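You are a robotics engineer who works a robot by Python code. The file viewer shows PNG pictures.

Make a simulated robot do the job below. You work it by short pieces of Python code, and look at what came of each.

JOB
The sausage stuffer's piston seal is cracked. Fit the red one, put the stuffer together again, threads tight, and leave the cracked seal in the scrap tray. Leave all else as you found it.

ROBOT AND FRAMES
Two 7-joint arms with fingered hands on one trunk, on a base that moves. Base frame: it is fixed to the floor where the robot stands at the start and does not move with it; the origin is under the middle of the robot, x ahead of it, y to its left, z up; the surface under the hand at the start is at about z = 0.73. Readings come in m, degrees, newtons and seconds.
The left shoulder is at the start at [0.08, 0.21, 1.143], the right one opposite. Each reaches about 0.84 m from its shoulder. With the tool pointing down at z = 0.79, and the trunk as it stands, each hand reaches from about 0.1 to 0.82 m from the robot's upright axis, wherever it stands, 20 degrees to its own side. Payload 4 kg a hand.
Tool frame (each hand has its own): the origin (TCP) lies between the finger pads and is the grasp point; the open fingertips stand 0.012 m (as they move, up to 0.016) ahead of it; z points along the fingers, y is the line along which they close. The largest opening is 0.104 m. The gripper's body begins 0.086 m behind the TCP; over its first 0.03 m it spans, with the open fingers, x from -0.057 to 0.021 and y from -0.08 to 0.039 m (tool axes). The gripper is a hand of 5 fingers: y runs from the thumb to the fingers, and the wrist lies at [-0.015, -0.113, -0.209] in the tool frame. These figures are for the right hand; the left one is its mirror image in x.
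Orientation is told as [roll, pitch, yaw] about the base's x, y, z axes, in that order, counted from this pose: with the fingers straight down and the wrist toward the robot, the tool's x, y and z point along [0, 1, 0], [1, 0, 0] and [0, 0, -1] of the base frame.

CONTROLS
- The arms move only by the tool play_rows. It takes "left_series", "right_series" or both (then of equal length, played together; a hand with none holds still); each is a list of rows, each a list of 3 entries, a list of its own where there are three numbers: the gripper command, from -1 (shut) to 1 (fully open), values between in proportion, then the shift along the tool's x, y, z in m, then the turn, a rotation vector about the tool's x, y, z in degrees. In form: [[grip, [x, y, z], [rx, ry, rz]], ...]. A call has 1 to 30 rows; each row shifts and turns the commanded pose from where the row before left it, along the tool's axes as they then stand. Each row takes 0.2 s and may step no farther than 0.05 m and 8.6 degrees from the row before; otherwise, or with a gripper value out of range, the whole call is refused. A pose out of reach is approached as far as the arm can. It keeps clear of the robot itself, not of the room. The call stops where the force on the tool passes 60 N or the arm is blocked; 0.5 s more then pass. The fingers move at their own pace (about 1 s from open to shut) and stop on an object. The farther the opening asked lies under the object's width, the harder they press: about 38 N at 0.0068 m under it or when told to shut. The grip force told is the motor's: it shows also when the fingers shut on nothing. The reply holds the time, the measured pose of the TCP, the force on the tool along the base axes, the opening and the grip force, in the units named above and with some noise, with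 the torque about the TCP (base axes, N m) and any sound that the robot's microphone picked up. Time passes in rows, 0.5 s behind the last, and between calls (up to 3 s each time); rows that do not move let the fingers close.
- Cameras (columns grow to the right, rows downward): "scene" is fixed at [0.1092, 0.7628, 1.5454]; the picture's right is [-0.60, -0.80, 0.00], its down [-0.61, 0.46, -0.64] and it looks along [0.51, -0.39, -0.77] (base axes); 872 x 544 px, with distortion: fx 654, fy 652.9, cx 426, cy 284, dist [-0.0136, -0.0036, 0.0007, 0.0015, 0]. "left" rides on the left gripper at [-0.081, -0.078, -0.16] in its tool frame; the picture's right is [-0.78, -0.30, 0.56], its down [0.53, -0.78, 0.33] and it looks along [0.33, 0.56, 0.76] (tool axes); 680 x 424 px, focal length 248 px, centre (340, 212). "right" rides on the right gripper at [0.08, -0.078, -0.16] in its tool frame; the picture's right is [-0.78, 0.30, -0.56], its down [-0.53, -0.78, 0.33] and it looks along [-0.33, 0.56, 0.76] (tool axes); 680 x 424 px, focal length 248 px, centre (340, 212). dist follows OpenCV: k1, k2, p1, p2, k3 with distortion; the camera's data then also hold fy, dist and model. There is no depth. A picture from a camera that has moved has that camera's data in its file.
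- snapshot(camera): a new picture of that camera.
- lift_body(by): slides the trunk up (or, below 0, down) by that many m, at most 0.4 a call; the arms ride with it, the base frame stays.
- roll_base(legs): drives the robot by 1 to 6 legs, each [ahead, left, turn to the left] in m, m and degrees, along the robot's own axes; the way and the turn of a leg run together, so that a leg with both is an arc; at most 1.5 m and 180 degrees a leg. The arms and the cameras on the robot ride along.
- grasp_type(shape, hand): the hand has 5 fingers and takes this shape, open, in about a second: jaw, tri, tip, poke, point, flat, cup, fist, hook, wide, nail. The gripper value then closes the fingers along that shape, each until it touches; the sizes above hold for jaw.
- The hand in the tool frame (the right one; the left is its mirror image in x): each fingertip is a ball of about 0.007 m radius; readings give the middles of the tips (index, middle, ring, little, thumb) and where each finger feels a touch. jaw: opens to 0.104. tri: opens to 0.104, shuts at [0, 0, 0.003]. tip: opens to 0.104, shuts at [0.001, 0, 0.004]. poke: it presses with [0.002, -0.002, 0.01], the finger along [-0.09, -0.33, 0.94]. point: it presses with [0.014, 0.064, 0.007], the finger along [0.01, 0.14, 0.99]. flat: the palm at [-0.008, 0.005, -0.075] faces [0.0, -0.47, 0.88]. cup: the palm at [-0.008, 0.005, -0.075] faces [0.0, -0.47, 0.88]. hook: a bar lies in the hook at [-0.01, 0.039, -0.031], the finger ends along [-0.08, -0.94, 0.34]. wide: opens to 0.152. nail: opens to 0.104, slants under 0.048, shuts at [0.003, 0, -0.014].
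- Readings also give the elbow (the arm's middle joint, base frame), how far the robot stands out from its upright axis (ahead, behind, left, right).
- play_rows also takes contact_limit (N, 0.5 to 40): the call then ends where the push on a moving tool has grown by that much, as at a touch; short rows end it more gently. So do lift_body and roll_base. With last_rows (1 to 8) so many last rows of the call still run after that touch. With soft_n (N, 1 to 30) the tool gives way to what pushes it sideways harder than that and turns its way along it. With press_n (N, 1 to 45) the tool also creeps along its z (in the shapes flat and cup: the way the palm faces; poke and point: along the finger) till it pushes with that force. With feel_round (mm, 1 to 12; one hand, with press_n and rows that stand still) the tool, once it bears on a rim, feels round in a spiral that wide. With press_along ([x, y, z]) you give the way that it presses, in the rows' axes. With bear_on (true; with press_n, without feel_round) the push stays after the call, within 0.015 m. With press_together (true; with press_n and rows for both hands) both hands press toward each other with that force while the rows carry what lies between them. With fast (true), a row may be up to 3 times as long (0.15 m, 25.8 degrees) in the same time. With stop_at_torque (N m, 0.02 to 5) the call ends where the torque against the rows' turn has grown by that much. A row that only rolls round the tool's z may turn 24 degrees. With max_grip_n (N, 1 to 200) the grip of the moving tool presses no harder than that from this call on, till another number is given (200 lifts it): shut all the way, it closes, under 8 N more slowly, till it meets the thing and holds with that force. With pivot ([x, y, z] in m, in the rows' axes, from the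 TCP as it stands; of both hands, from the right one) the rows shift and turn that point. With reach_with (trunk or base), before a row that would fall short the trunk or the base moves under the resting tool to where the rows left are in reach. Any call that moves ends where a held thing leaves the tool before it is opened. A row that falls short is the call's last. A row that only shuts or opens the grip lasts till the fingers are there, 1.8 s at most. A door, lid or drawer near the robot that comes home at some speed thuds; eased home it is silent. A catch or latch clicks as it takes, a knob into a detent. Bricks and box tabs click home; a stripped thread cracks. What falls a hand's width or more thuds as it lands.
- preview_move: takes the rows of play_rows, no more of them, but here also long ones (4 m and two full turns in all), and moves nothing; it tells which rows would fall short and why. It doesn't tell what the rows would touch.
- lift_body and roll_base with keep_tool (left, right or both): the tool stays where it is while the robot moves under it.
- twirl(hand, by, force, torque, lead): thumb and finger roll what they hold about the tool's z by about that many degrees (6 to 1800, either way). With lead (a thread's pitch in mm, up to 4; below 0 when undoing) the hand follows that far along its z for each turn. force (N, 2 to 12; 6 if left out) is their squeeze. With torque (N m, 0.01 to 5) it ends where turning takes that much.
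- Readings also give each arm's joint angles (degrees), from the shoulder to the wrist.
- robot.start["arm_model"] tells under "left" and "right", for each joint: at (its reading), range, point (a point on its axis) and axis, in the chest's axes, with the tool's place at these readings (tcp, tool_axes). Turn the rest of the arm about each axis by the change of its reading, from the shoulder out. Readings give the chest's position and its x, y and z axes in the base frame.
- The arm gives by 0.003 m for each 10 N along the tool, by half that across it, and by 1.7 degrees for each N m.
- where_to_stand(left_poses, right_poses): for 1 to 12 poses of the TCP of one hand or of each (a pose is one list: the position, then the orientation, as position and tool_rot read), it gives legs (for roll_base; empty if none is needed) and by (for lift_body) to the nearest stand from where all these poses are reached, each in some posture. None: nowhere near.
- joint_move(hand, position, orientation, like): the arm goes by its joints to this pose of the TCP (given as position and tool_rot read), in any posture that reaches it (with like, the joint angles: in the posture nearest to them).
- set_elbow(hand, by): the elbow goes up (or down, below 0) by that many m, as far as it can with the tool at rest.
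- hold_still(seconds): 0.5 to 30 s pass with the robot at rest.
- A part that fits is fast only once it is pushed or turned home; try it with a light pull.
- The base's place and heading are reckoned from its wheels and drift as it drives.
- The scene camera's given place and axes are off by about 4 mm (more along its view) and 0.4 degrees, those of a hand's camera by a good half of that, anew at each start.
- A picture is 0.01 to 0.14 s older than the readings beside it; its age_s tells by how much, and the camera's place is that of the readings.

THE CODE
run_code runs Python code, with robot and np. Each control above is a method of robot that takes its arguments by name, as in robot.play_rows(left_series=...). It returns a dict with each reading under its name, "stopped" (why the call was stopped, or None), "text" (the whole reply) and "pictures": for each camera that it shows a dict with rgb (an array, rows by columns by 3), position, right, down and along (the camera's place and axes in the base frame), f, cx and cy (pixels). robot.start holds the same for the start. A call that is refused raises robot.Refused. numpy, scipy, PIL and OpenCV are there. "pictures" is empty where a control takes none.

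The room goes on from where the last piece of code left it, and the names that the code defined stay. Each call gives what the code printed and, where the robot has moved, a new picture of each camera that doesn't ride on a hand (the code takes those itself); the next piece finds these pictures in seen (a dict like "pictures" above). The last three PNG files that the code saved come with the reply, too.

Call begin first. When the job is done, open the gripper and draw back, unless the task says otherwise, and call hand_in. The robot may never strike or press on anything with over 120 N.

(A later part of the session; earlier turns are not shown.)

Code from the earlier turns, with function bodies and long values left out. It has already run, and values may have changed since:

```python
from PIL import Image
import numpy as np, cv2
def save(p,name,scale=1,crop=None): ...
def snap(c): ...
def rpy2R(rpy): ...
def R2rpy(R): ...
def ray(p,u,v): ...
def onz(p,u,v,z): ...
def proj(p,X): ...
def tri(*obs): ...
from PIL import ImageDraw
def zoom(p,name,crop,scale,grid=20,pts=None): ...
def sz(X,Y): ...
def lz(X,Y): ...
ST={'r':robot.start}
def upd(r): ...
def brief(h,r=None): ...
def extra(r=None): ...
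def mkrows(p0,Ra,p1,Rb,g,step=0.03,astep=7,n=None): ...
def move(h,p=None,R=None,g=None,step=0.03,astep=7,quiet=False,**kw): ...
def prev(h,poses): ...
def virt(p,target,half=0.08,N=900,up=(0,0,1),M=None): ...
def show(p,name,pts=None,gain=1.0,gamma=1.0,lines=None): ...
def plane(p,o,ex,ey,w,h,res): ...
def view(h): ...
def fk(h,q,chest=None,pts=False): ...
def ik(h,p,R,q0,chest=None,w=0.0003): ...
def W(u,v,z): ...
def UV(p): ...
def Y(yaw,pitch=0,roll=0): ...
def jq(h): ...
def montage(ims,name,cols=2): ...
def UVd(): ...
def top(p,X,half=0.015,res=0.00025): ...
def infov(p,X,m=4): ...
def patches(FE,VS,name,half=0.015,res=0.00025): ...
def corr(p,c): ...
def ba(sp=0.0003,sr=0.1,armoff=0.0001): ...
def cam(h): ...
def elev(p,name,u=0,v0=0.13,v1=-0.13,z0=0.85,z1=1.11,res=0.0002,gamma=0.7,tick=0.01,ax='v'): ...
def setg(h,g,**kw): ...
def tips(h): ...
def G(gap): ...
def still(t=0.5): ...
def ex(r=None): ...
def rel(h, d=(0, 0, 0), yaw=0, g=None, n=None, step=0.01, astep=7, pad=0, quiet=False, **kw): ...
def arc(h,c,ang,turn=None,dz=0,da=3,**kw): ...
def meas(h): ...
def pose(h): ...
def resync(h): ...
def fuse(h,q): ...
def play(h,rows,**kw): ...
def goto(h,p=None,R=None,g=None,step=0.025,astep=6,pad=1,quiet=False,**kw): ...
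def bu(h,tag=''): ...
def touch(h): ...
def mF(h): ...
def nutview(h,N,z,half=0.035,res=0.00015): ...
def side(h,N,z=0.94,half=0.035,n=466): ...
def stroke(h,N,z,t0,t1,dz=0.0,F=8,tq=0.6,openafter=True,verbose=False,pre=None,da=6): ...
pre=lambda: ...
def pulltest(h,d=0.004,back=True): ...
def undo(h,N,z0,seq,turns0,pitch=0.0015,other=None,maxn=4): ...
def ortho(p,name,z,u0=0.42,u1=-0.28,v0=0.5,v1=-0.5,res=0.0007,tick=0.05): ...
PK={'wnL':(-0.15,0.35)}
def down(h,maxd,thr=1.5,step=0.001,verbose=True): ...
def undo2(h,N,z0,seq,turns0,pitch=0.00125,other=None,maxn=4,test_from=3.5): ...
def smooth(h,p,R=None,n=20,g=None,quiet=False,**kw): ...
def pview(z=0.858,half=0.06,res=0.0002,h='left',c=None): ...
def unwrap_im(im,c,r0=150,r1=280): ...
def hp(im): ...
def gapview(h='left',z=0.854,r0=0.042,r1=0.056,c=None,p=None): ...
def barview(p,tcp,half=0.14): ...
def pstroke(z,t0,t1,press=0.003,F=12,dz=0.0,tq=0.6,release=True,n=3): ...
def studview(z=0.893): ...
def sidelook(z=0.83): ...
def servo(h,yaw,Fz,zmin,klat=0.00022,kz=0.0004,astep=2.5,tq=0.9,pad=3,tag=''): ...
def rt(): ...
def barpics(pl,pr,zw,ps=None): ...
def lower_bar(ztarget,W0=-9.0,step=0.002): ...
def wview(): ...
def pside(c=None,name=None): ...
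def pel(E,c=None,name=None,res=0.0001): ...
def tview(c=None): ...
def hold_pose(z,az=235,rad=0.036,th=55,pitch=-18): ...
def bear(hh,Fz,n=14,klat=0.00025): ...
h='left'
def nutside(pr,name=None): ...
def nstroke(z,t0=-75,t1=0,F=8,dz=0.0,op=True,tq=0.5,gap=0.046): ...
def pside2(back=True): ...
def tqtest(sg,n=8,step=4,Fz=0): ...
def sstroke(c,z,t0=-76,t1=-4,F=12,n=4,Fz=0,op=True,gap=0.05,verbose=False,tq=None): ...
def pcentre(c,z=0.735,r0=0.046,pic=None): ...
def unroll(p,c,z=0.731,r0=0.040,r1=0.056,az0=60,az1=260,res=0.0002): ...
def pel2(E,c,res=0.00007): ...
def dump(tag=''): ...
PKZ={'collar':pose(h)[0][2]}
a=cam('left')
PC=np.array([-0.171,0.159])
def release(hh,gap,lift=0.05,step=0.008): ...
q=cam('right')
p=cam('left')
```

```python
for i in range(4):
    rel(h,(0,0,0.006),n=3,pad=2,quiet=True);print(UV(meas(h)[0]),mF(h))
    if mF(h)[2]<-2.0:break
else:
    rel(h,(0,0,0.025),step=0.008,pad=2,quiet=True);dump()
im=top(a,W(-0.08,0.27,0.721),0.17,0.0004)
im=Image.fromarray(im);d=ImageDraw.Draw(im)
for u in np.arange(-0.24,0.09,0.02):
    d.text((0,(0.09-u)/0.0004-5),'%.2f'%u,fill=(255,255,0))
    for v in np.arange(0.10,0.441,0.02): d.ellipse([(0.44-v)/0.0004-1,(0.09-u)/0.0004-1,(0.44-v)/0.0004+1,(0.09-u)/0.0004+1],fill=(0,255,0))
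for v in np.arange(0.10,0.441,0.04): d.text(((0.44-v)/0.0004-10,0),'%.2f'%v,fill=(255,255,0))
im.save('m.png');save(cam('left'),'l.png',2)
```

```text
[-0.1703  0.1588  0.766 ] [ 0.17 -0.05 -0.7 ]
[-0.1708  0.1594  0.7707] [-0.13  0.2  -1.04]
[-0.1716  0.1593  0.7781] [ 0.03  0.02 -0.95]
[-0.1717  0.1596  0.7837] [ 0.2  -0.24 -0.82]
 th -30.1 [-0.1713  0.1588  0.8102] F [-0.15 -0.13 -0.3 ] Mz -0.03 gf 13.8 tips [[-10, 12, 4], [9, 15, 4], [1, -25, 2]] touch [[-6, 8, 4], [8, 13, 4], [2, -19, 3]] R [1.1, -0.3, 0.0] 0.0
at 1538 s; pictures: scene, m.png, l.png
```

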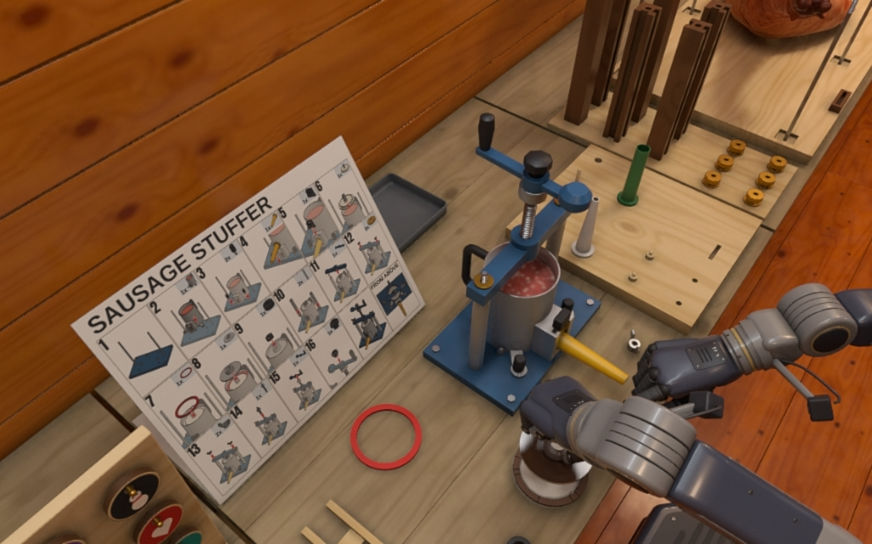

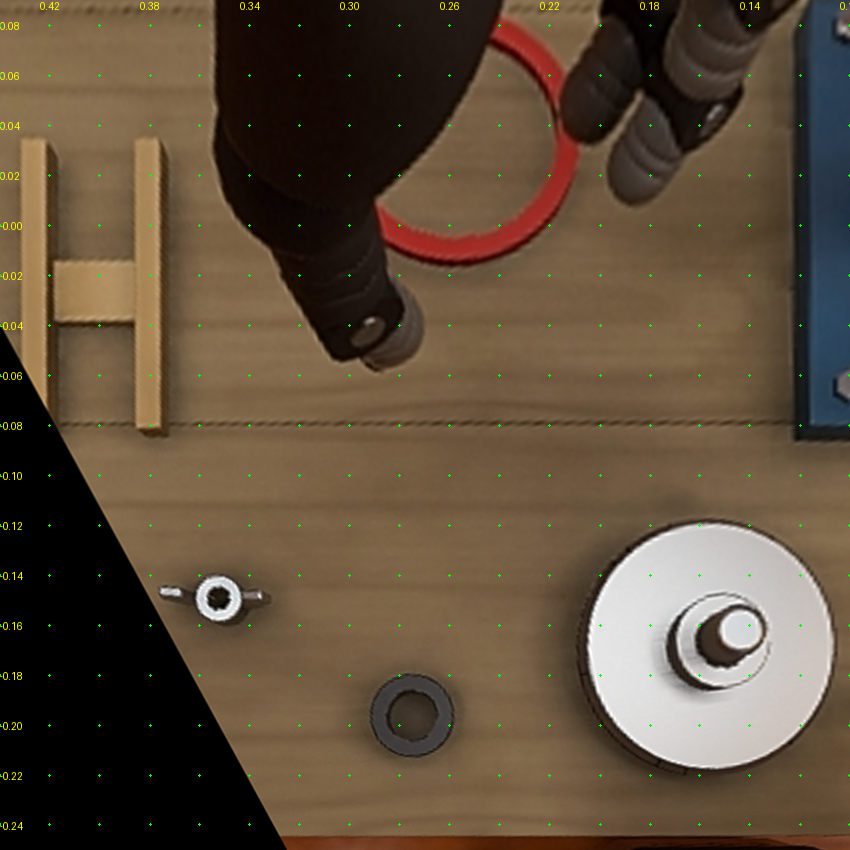

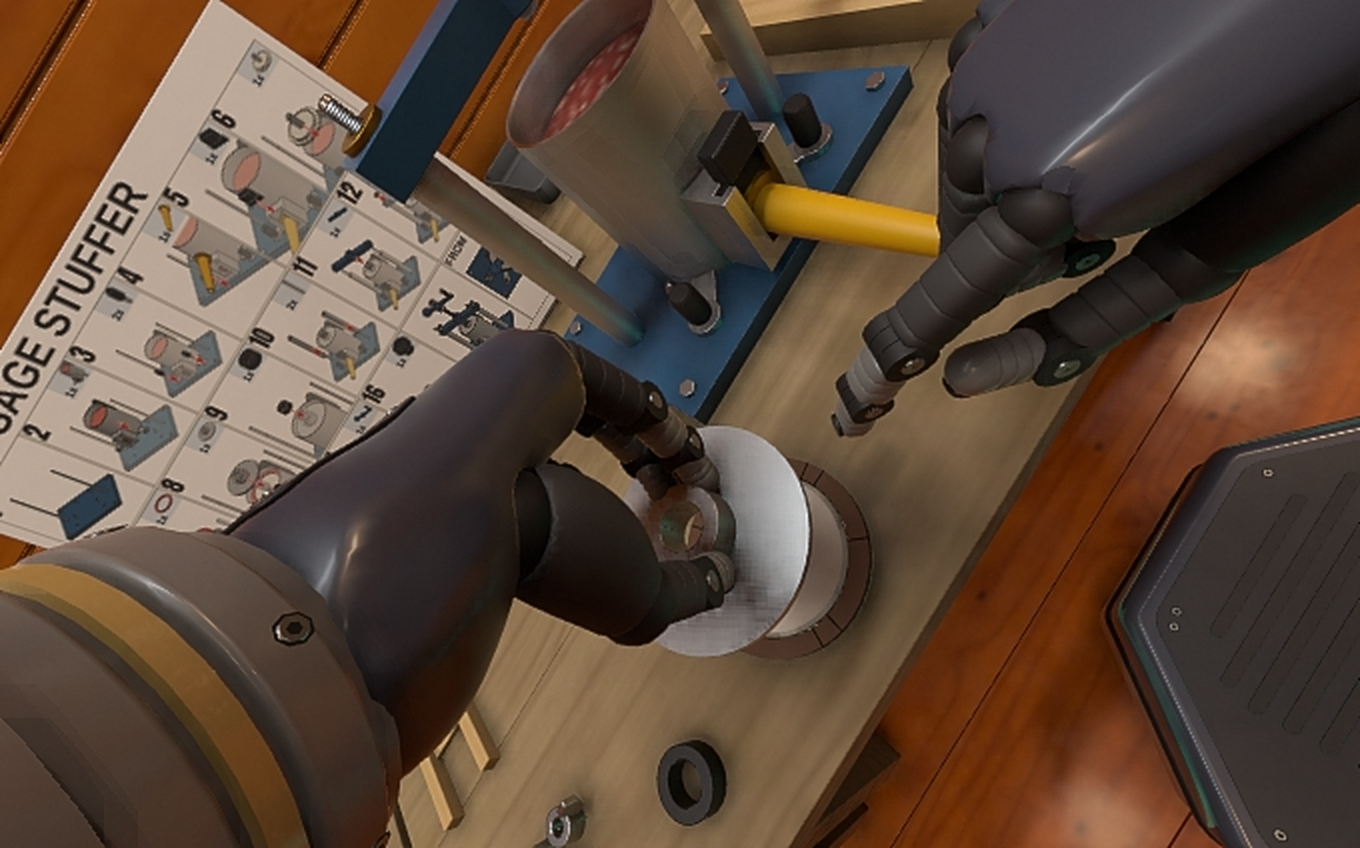

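```python
PK['plate']=(-0.085,0.30)
goto(h,W(*PK['plate'],0.80),Y(-30),quiet=True)
goto(h,W(*PK['plate'],0.746),Y(-30),quiet=True,contact_limit=3)
down(h,0.014,thr=1.2);dump()
PKZ['plate']=pose(h)[0][2]
release(h,0.054,0.06)
print(UV(pose(h)[0]))
goto(h,W(-0.10,0.25,0.87),Y(-50),quiet=True)
a=cam('left');montage([pcentre(PC,0.731,0.049,pic=a),pcentre(PK['plate'],0.724,0.046,pic=a)],'m.png',2);save(a,'l.png',2)
goto(h,W(PC[0]+0.035,PC[1]+0.095,0.84),Y(-10,-30),quiet=True,astep=8)
goto(h,W(PC[0]+0.04,PC[1]+0.075,0.79),Y(-10,-55),quiet=True,contact_limit=5)
E3=cam('left')
goto(h,W(PC[0]+0.035,PC[1]+0.095,0.84),Y(-10,-30),quiet=True,astep=8)
show(virt(E3,W(*PC,0.735),half=0.065,N=1400,M=900),'e.png',gamma=0.75)
```

```text
z 0.7448 [-0.09 -0.1  -0.15]
   z 0.7437 [ 0.42 -0.23  0.01]
   z 0.7427 [0.02 0.   0.15]
   z 0.7417 [ 0.19 -0.4  -0.33]
   z 0.7406 [ 0.27 -0.34 -0.18]
   z 0.7396 [-0.28 -0.43 -0.07]
   z 0.7386 [ 0.18  0.01 -0.25]
   z 0.7378 [ 0.28 -0.19  0.18]
   z 0.7369 [-0.03 -0.03 -0.36]
   z 0.7359 [0.67 0.27 1.28]
 th -30.1 [-0.0859  0.2998  0.7363] F [0.58 0.44 0.49] Mz 0.01 gf 14.6 tips [[-8, 13, 4], [9, 16, 3], [0, -24, 2]] touch [[-6, 8, 4], [8, 12, 3], [2, -19, 3]] R [-0.3, -0.1, 0.9] -0.02 
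[-0.0852  0.3003  0.7959]
at 1565 s; pictures: scene, m.png, l.png, e.png
```

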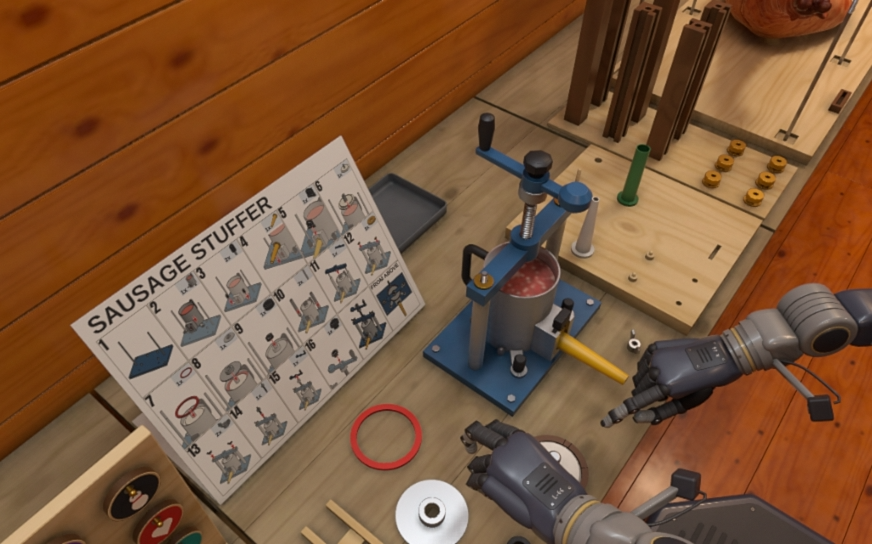

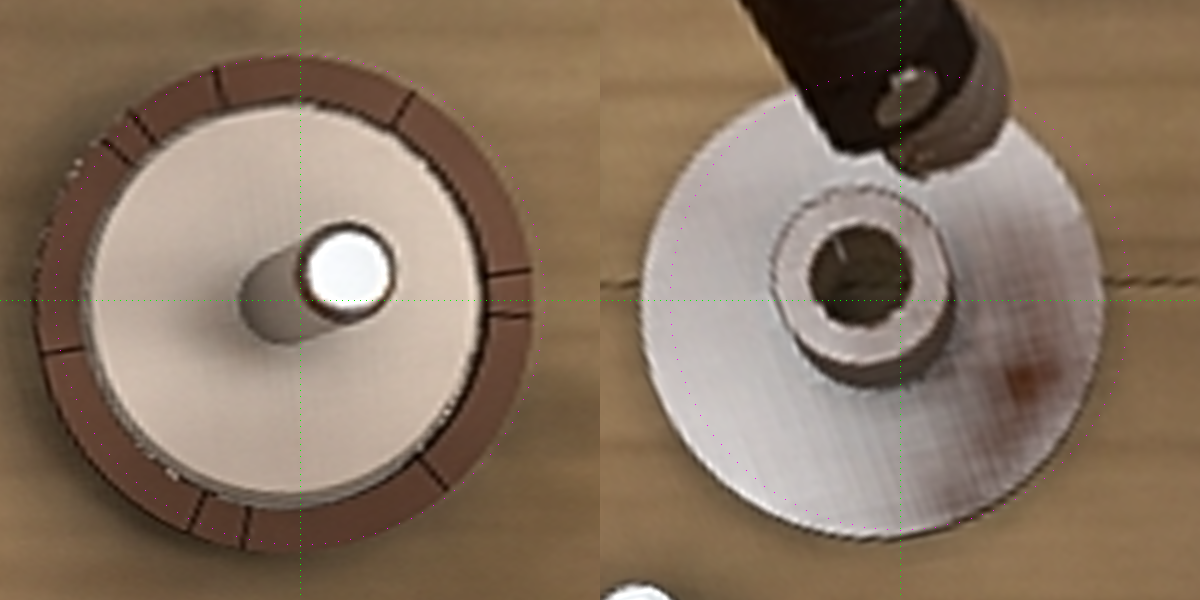

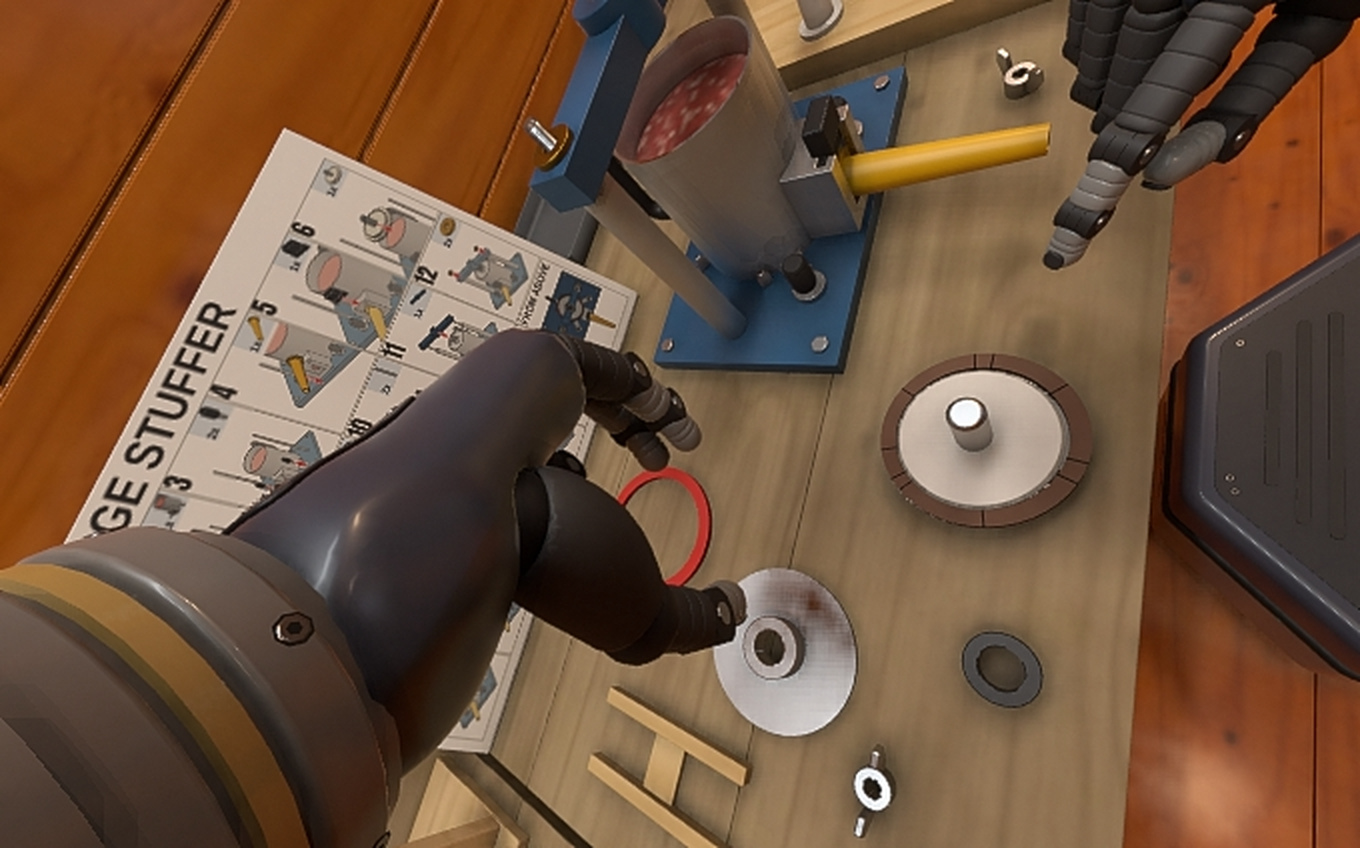

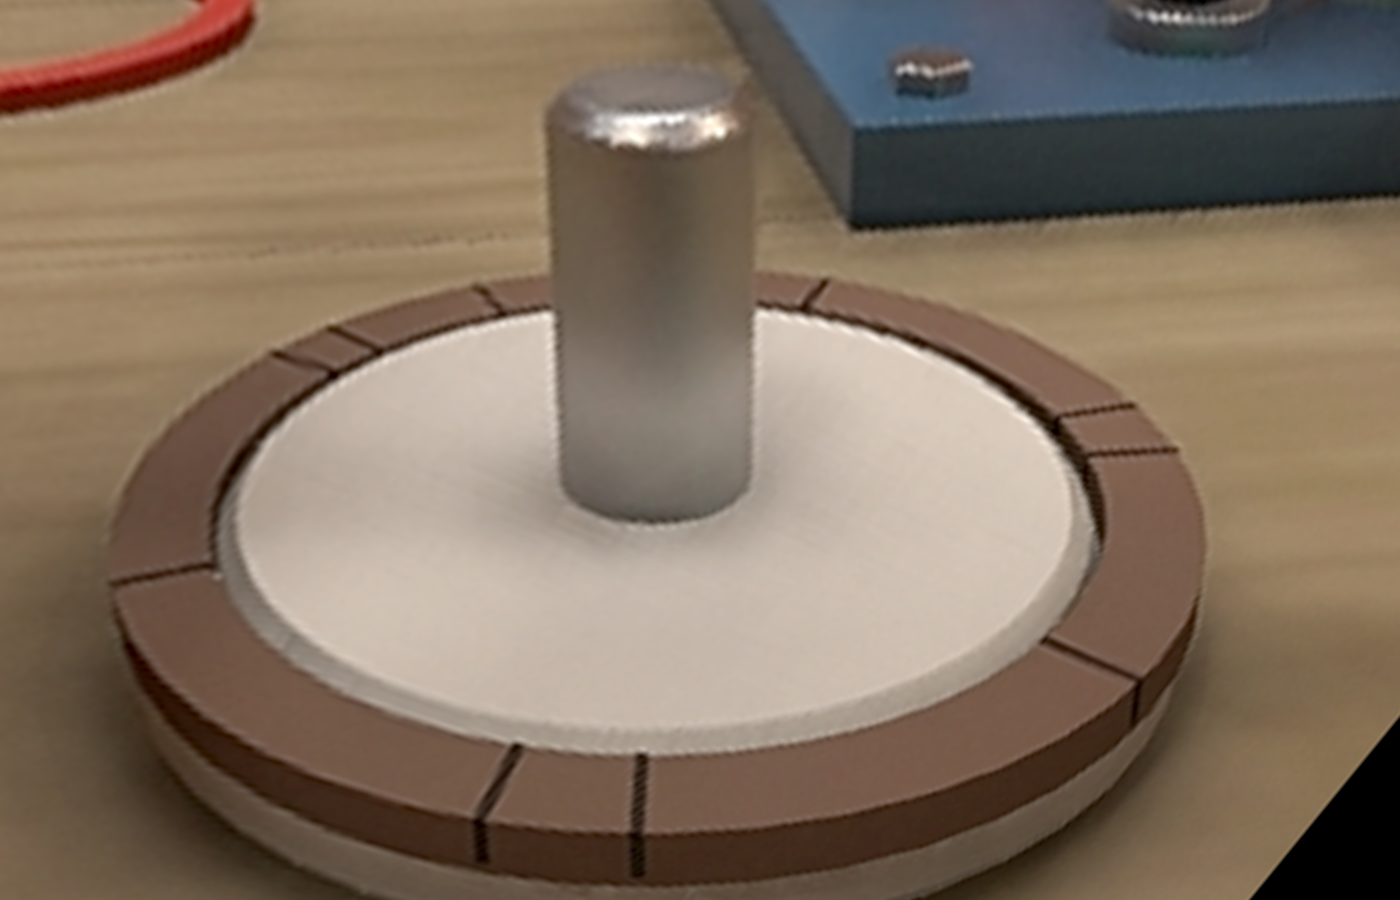

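```python
goto('right',W(-0.24,0.0,0.85),Y(48,-18),quiet=True,contact_limit=6)
goto('right',W(-0.20,-0.20,0.90),Y(40,-20),quiet=True)
PC=np.array([-0.1715,0.1595])
goto(h,W(*PC,0.80),Y(0),g=1,quiet=True)
goto(h,W(*PC,0.745),Y(0),g=1,quiet=True,contact_limit=3);still(0.6);dump()
a=cam('left')
def tipsW(hh,idx=(0,1,4)):
    p,R=meas(hh);return [p+R@np.array(ST['r'][hh+'_fingertips'][i]) for i in idx]
print([UV(t) for t in tipsW(h)])
Image.fromarray(pcentre(PC,0.731,0.0495,pic=a)).save('m.png');save(a,'l.png',2)
```

```text
th 0.2 [-0.1728  0.1588  0.7456] F [-0.02  0.06  0.23] Mz 0.01 gf 0.1 tips [[-9, 59, 4], [9, 59, 4], [0, -60, 1]] touch [None, None, None] R [-0.5, -0.6, -0.2] -0.04 
[array([-0.1138,  0.15  ,  0.7421]), array([-0.1141,  0.1682,  0.7411]), array([-0.2326,  0.1586,  0.7444])]
at 1576 s; pictures: scene, m.png, l.png
```

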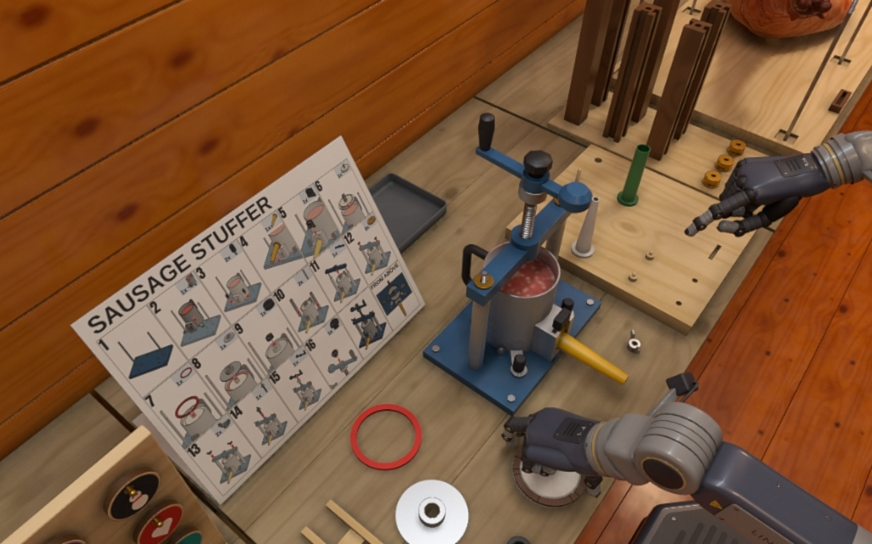

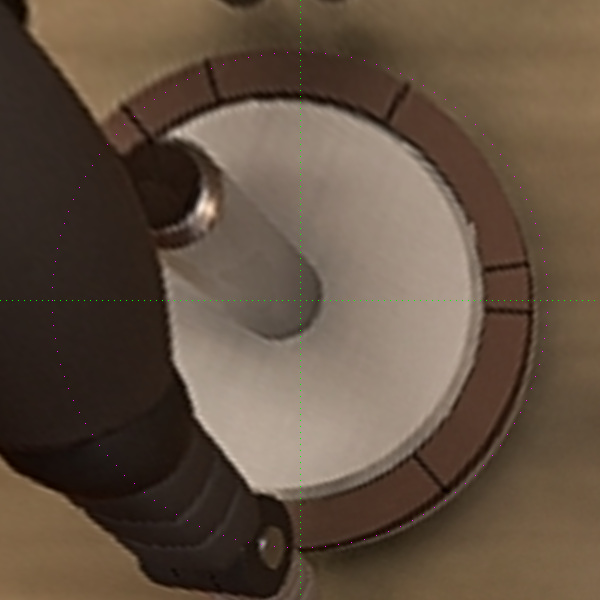

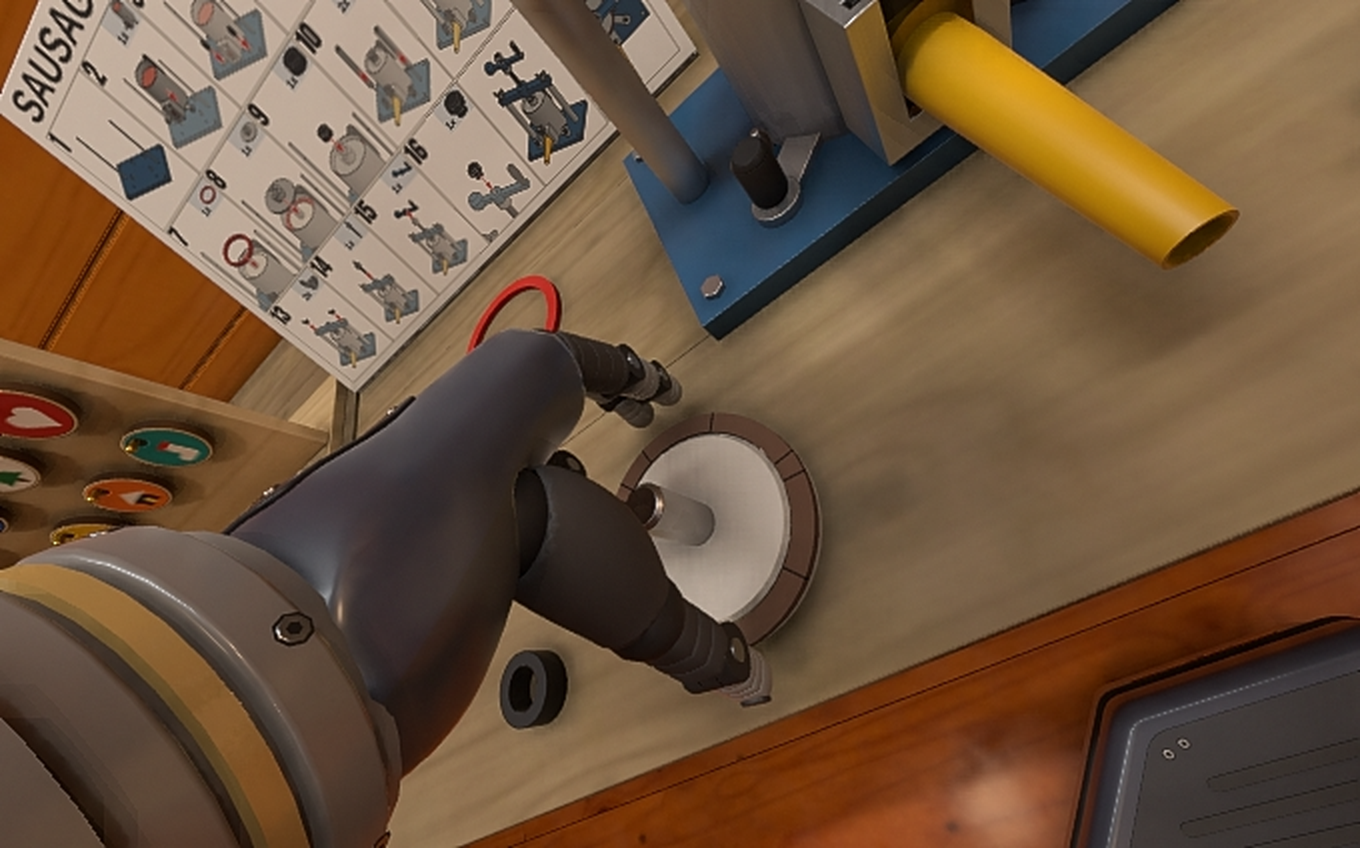

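```python
goto(h,W(-0.1708,0.1615,0.741),Y(0,-1.4),g=1,quiet=True,contact_limit=3)
down(h,0.012,thr=1.0);dump()
print([UV(t) for t in tipsW(h)])
```

```text
z 0.7403 [-0.31  0.27  0.14]
   z 0.7392 [ 0.08 -0.11 -0.06]
   z 0.7382 [0.14 0.06 0.32]
   z 0.7371 [0.01 0.09 0.15]
   z 0.7361 [-0.06  0.    0.19]
   z 0.7352 [ 0.01 -0.14  0.01]
   z 0.7340 [0.13 0.25 0.25]
   z 0.7330 [ 0.02  0.19 -0.14]
   z 0.7321 [-0.15  0.05 -0.19]
   z 0.7311 [-0.26 -0.1   0.01]
   z 0.7300 [-0.37 -0.07  1.3 ]
 th 0.2 [-0.171   0.1609  0.7301] F [-0.28 -0.05  1.33] Mz 0.02 gf 0.2 tips [[-9, 59, 4], [8, 60, 4], [-1, -56, 2]] touch [None, None, [-1, -58, 7]] R [0.7, -0.9, 0.9] -0.01 
[array([-0.112 ,  0.152 ,  0.7281]), array([-0.1112,  0.1691,  0.7277]), array([-0.2275,  0.16  ,  0.7271])]
at 1593 s; pictures: scene
```

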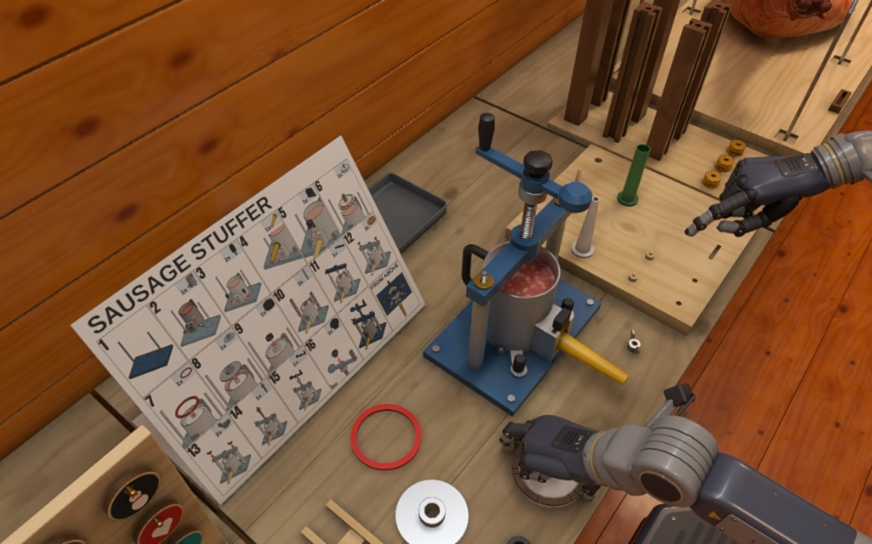

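```python
rel(h,(0,0,0.002),n=1,pad=2,quiet=True)
setg(h,-1,max_grip_n=6);still(1.0);dump();print([UV(t) for t in tipsW(h)])
for i in range(4):
    rel(h,(0,0,0.002),n=2,pad=3,quiet=True);dump()
    if mF(h)[2]<-3 or ST['r']['stopped']:break
a=cam('left');q=cam('right')
montage([virt(a,W(*PC,0.735),half=0.075,N=800)['rgb'],virt(q,W(*PC,0.735),half=0.075,N=800)['rgb']],'m.png',2)
```

```text
th 0.1 [-0.1695  0.162   0.7315] F [-0.29  0.34  1.82] Mz 0.0 gf 6.0 tips [[-10, 55, 3], [9, 55, 4], [0, -53, 2]] touch [[-9, 48, 0], [9, 51, 4], [-1, -48, 0]] R [-0.2, -0.2, 0.0] 0.05 
[array([-0.1146,  0.1522,  0.7299]), array([-0.1146,  0.1709,  0.7293]), array([-0.2223,  0.1614,  0.7279])]
 th 0.2 [-0.1699  0.1616  0.7326] F [-0.06 -0.12 -0.25] Mz 0.0 gf 5.7 tips [[-10, 55, 3], [9, 55, 4], [0, -53, 2]] touch [[-9, 49, 1], [8, 50, 4], [-1, -47, -2]] R [-0.5, 1.1, 0.6] -0.02 
 th 0.2 [-0.1712  0.1609  0.735 ] F [-0.13 -0.07 -0.14] Mz -0.03 gf 5.8 tips [[-10, 55, 3], [9, 56, 4], [0, -53, 2]] touch [[-8, 50, 0], [8, 50, 3], [-1, -47, -1]] R [-0.5, -0.3, 0.5] 0.03 
 th 0.2 [-0.1709  0.1609  0.7376] F [ 0.07  0.03 -0.22] Mz 0.0 gf 6.0 tips [[-10, 55, 3], [9, 56, 4], [0, -53, 2]] touch [[-8, 49, 0], [9, 50, 4], [0, -47, -2]] R [0.0, 0.1, 0.5] -0.04 
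 th 0.2 [-0.1716  0.1602  0.7391] F [ 0.07  0.09 -0.26] Mz 0.0 gf 5.6 tips [[-10, 55, 3], [9, 56, 4], [0, -53, 2]] touch [[-9, 49, 0], [8, 50, 4], [-1, -47, -2]] R [-0.2, 0.1, 0.6] -0.02
at 1602 s; pictures: scene, m.png
```

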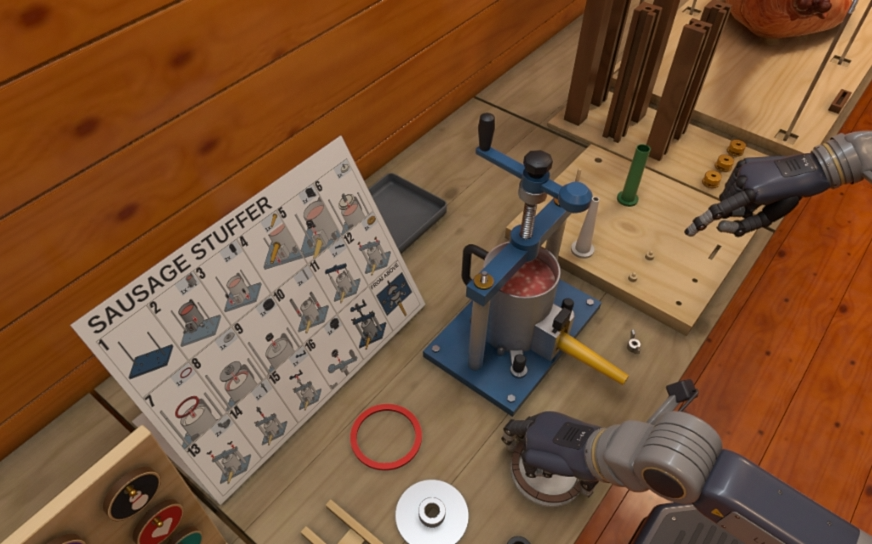

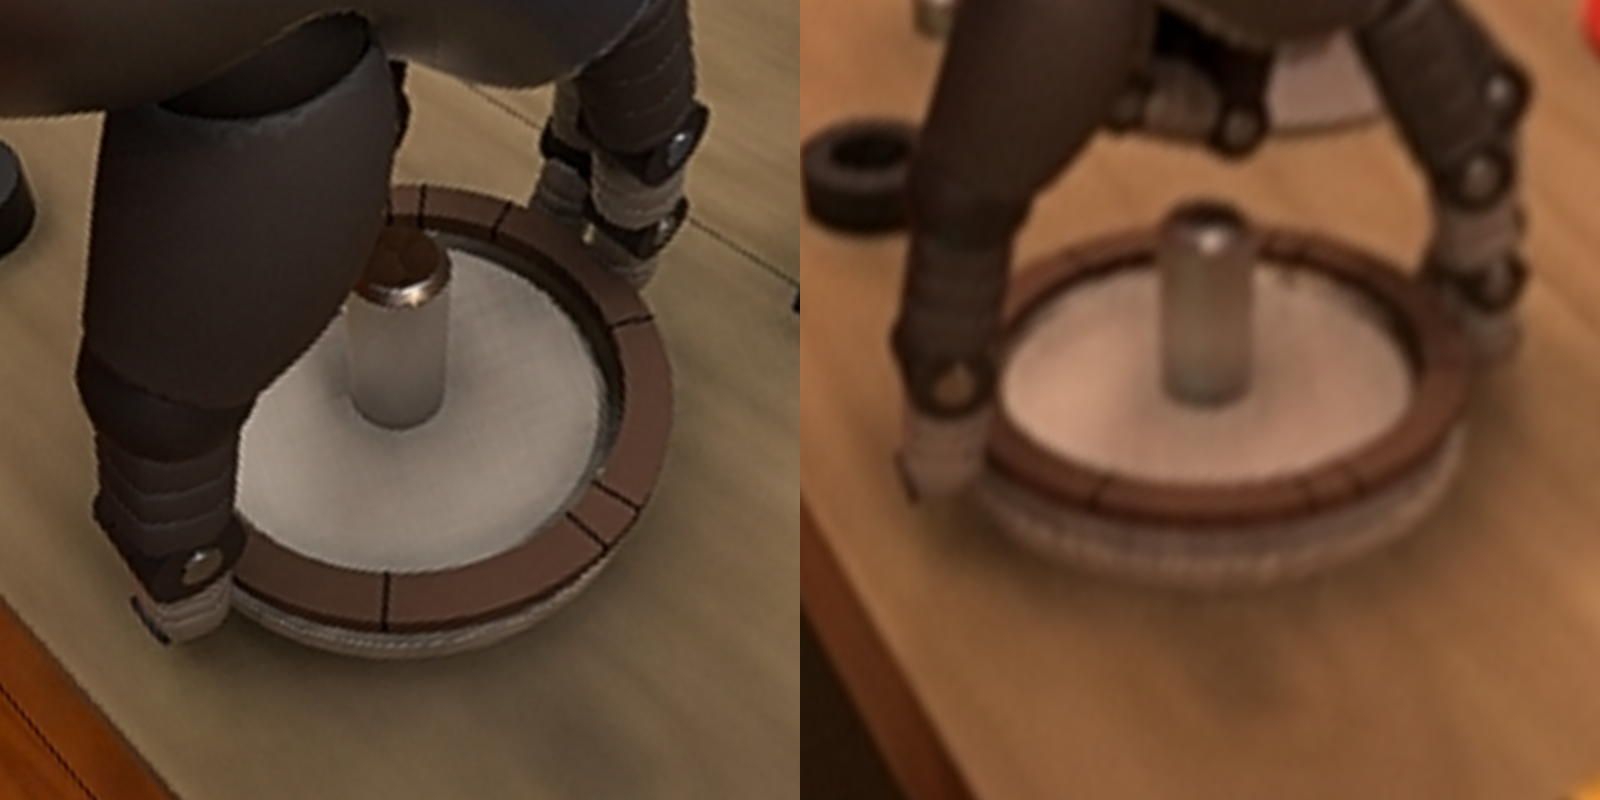

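```python
rel(h,(0,0,0.05),step=0.008,pad=2,quiet=True);dump()
a1=cam('left');z1=meas(h)
goto(h,W(-0.172,0.072,0.789),None,step=0.012,quiet=True);dump()
goto(h,W(-0.172,0.072,0.740),None,step=0.008,quiet=True,contact_limit=2.5);dump()
if not ST['r']['stopped']:
    goto(h,W(-0.172,0.052,0.740),None,step=0.008,quiet=True,contact_limit=2.5);dump()
a=cam('left');q=cam('right')
save(a,'l.png',2);show(virt(q,W(-0.172,0.07,0.735),half=0.11,N=1100,M=800),'m.png')
```

```text
th 0.2 [-0.1709  0.1604  0.7891] F [-0.07  0.09 -0.08] Mz 0.01 gf 6.3 tips [[-10, 55, 3], [9, 56, 4], [-1, -53, 2]] touch [[-9, 49, 0], [8, 50, 5], [-1, -47, -1]] R [-0.4, 0.4, 0.2] 0.03 
 th 0.2 [-0.1717  0.0724  0.7873] F  Mz -0.03 gf 6.5 tips [[-10, 55, 3], [9, 56, 4], [-1, -53, 2]] touch [[-9, 48, 0], [7, 50, 4], [-1, -47, -1]] R [0.1, 0.5, 0.1] 0.03 
 th 0.2 [-0.1718  0.0716  0.7409] F  Mz 0.03 gf 6.7 tips [[-10, 55, 3], [9, 56, 4], [-1, -53, 2]] touch [[-10, 49, -1], [8, 50, 5], [-1, -46, 0]] R [-0.6, -0.6, -0.6] 0.0 
 th 0.2 [-0.1728  0.0526  0.7391] F  Mz -0.01 gf 6.2 tips [[-10, 55, 3], [9, 56, 4], [0, -53, 3]] touch [[-9, 49, 0], [8, 50, 4], [-1, -46, -2]] R [-0.3, 0.2, 0.1] -0.02
at 1610 s; pictures: scene, l.png, m.png
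```

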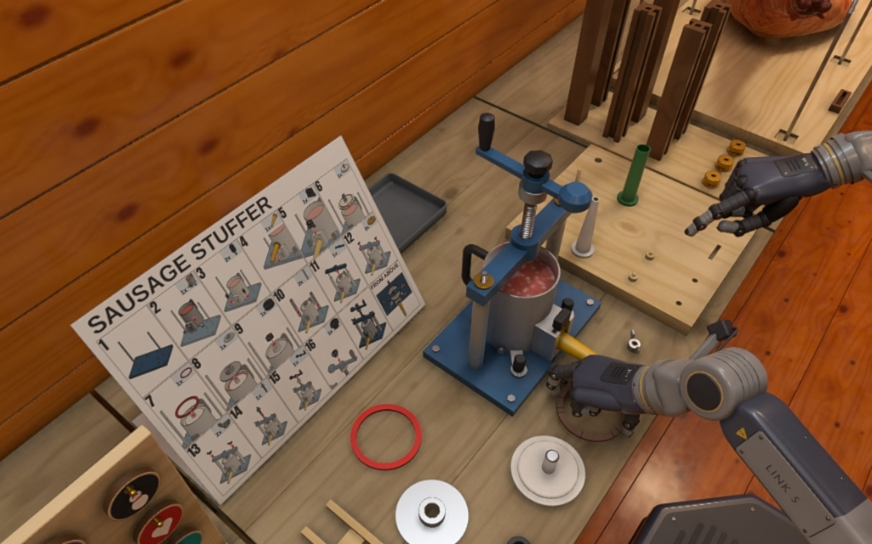

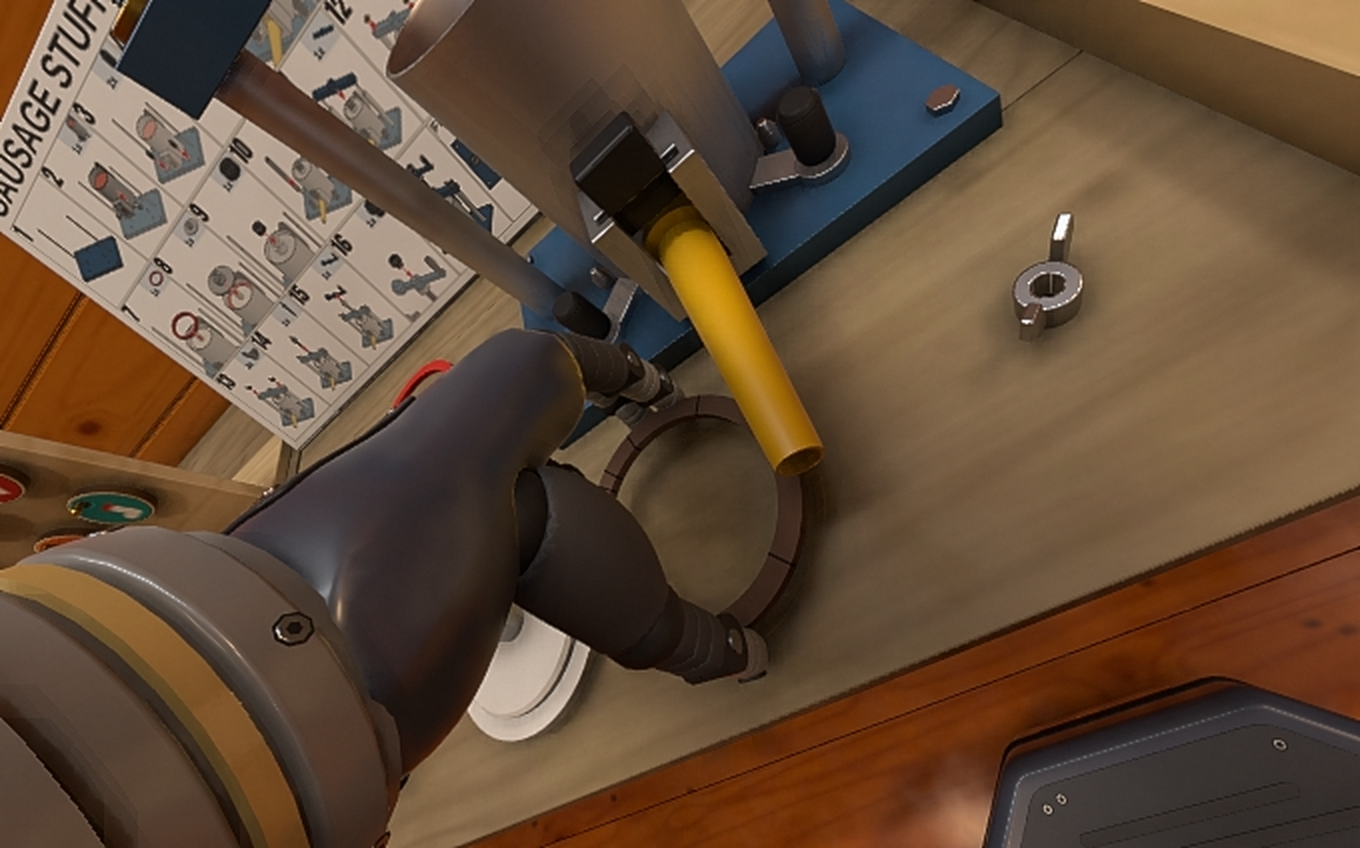

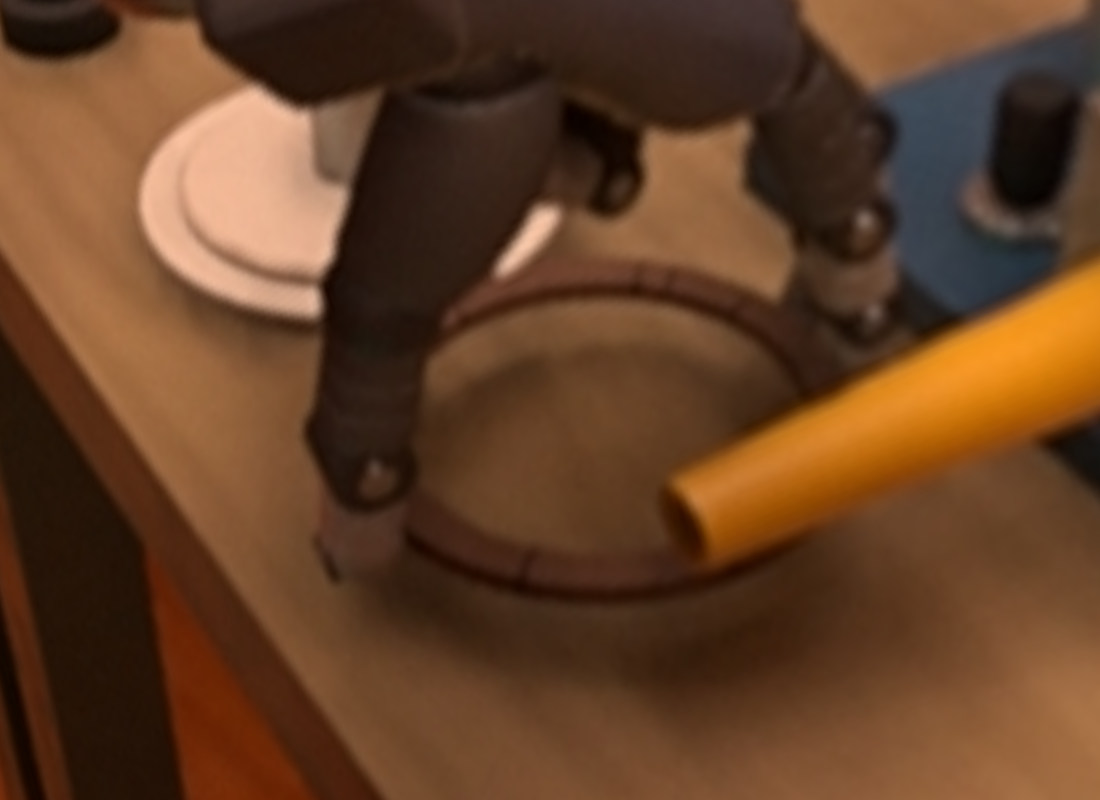

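```python
goto(h,W(-0.172,0.052,0.734),None,step=0.004,quiet=True,contact_limit=2.5)
down(h,0.006,thr=1.0);dump()
release(h,0.104,0.03,step=0.005);dump()
goto(h,W(-0.172,0.07,0.80),Y(0),quiet=True,contact_limit=4)
a0=cam('left')
RS=np.array([0.034,0.257])
goto(h,W(-0.10,0.22,0.82),Y(0),quiet=True)
a1=cam('left')
goto(h,W(*RS,0.79),Y(0),quiet=True)
goto(h,W(*RS,0.75),Y(0,-1),quiet=True,contact_limit=3)
a=cam('left')
montage([pcentre((-0.172,0.052),0.725,0.0495,pic=a0),pcentre(PC,0.731,0.039,pic=a1),pcentre(RS,0.725,0.0495,pic=a)],'m.png',3);save(a,'l.png',2)
```

```text
z 0.7330 [-0.52 -0.22  0.11]
   z 0.7321 [-0.17 -0.31  0.23]
   z 0.7312 [-0.33 -0.34  0.77]
   z 0.7302 [ 0.46 -0.08  2.58]
 th 0.1 [-0.1722  0.0524  0.7308] F [0.8  0.19 2.24] Mz 0.02 gf 5.9 tips [[-10, 55, 3], [9, 56, 4], [0, -53, 3]] touch [[-9, 49, 0], [8, 51, 4], [-1, -49, 1]] R [0.2, 0.3, -0.2] -0.03 
 th 0.1 [-0.1719  0.0524  0.7608] F  Mz -0.01 gf 0.1 tips [[-9, 59, 3], [9, 59, 4], [0, -60, 3]] touch [None, None, None] R [0.1, 0.5, 0.3] -0.01
at 1629 s; pictures: scene, m.png, l.png
```

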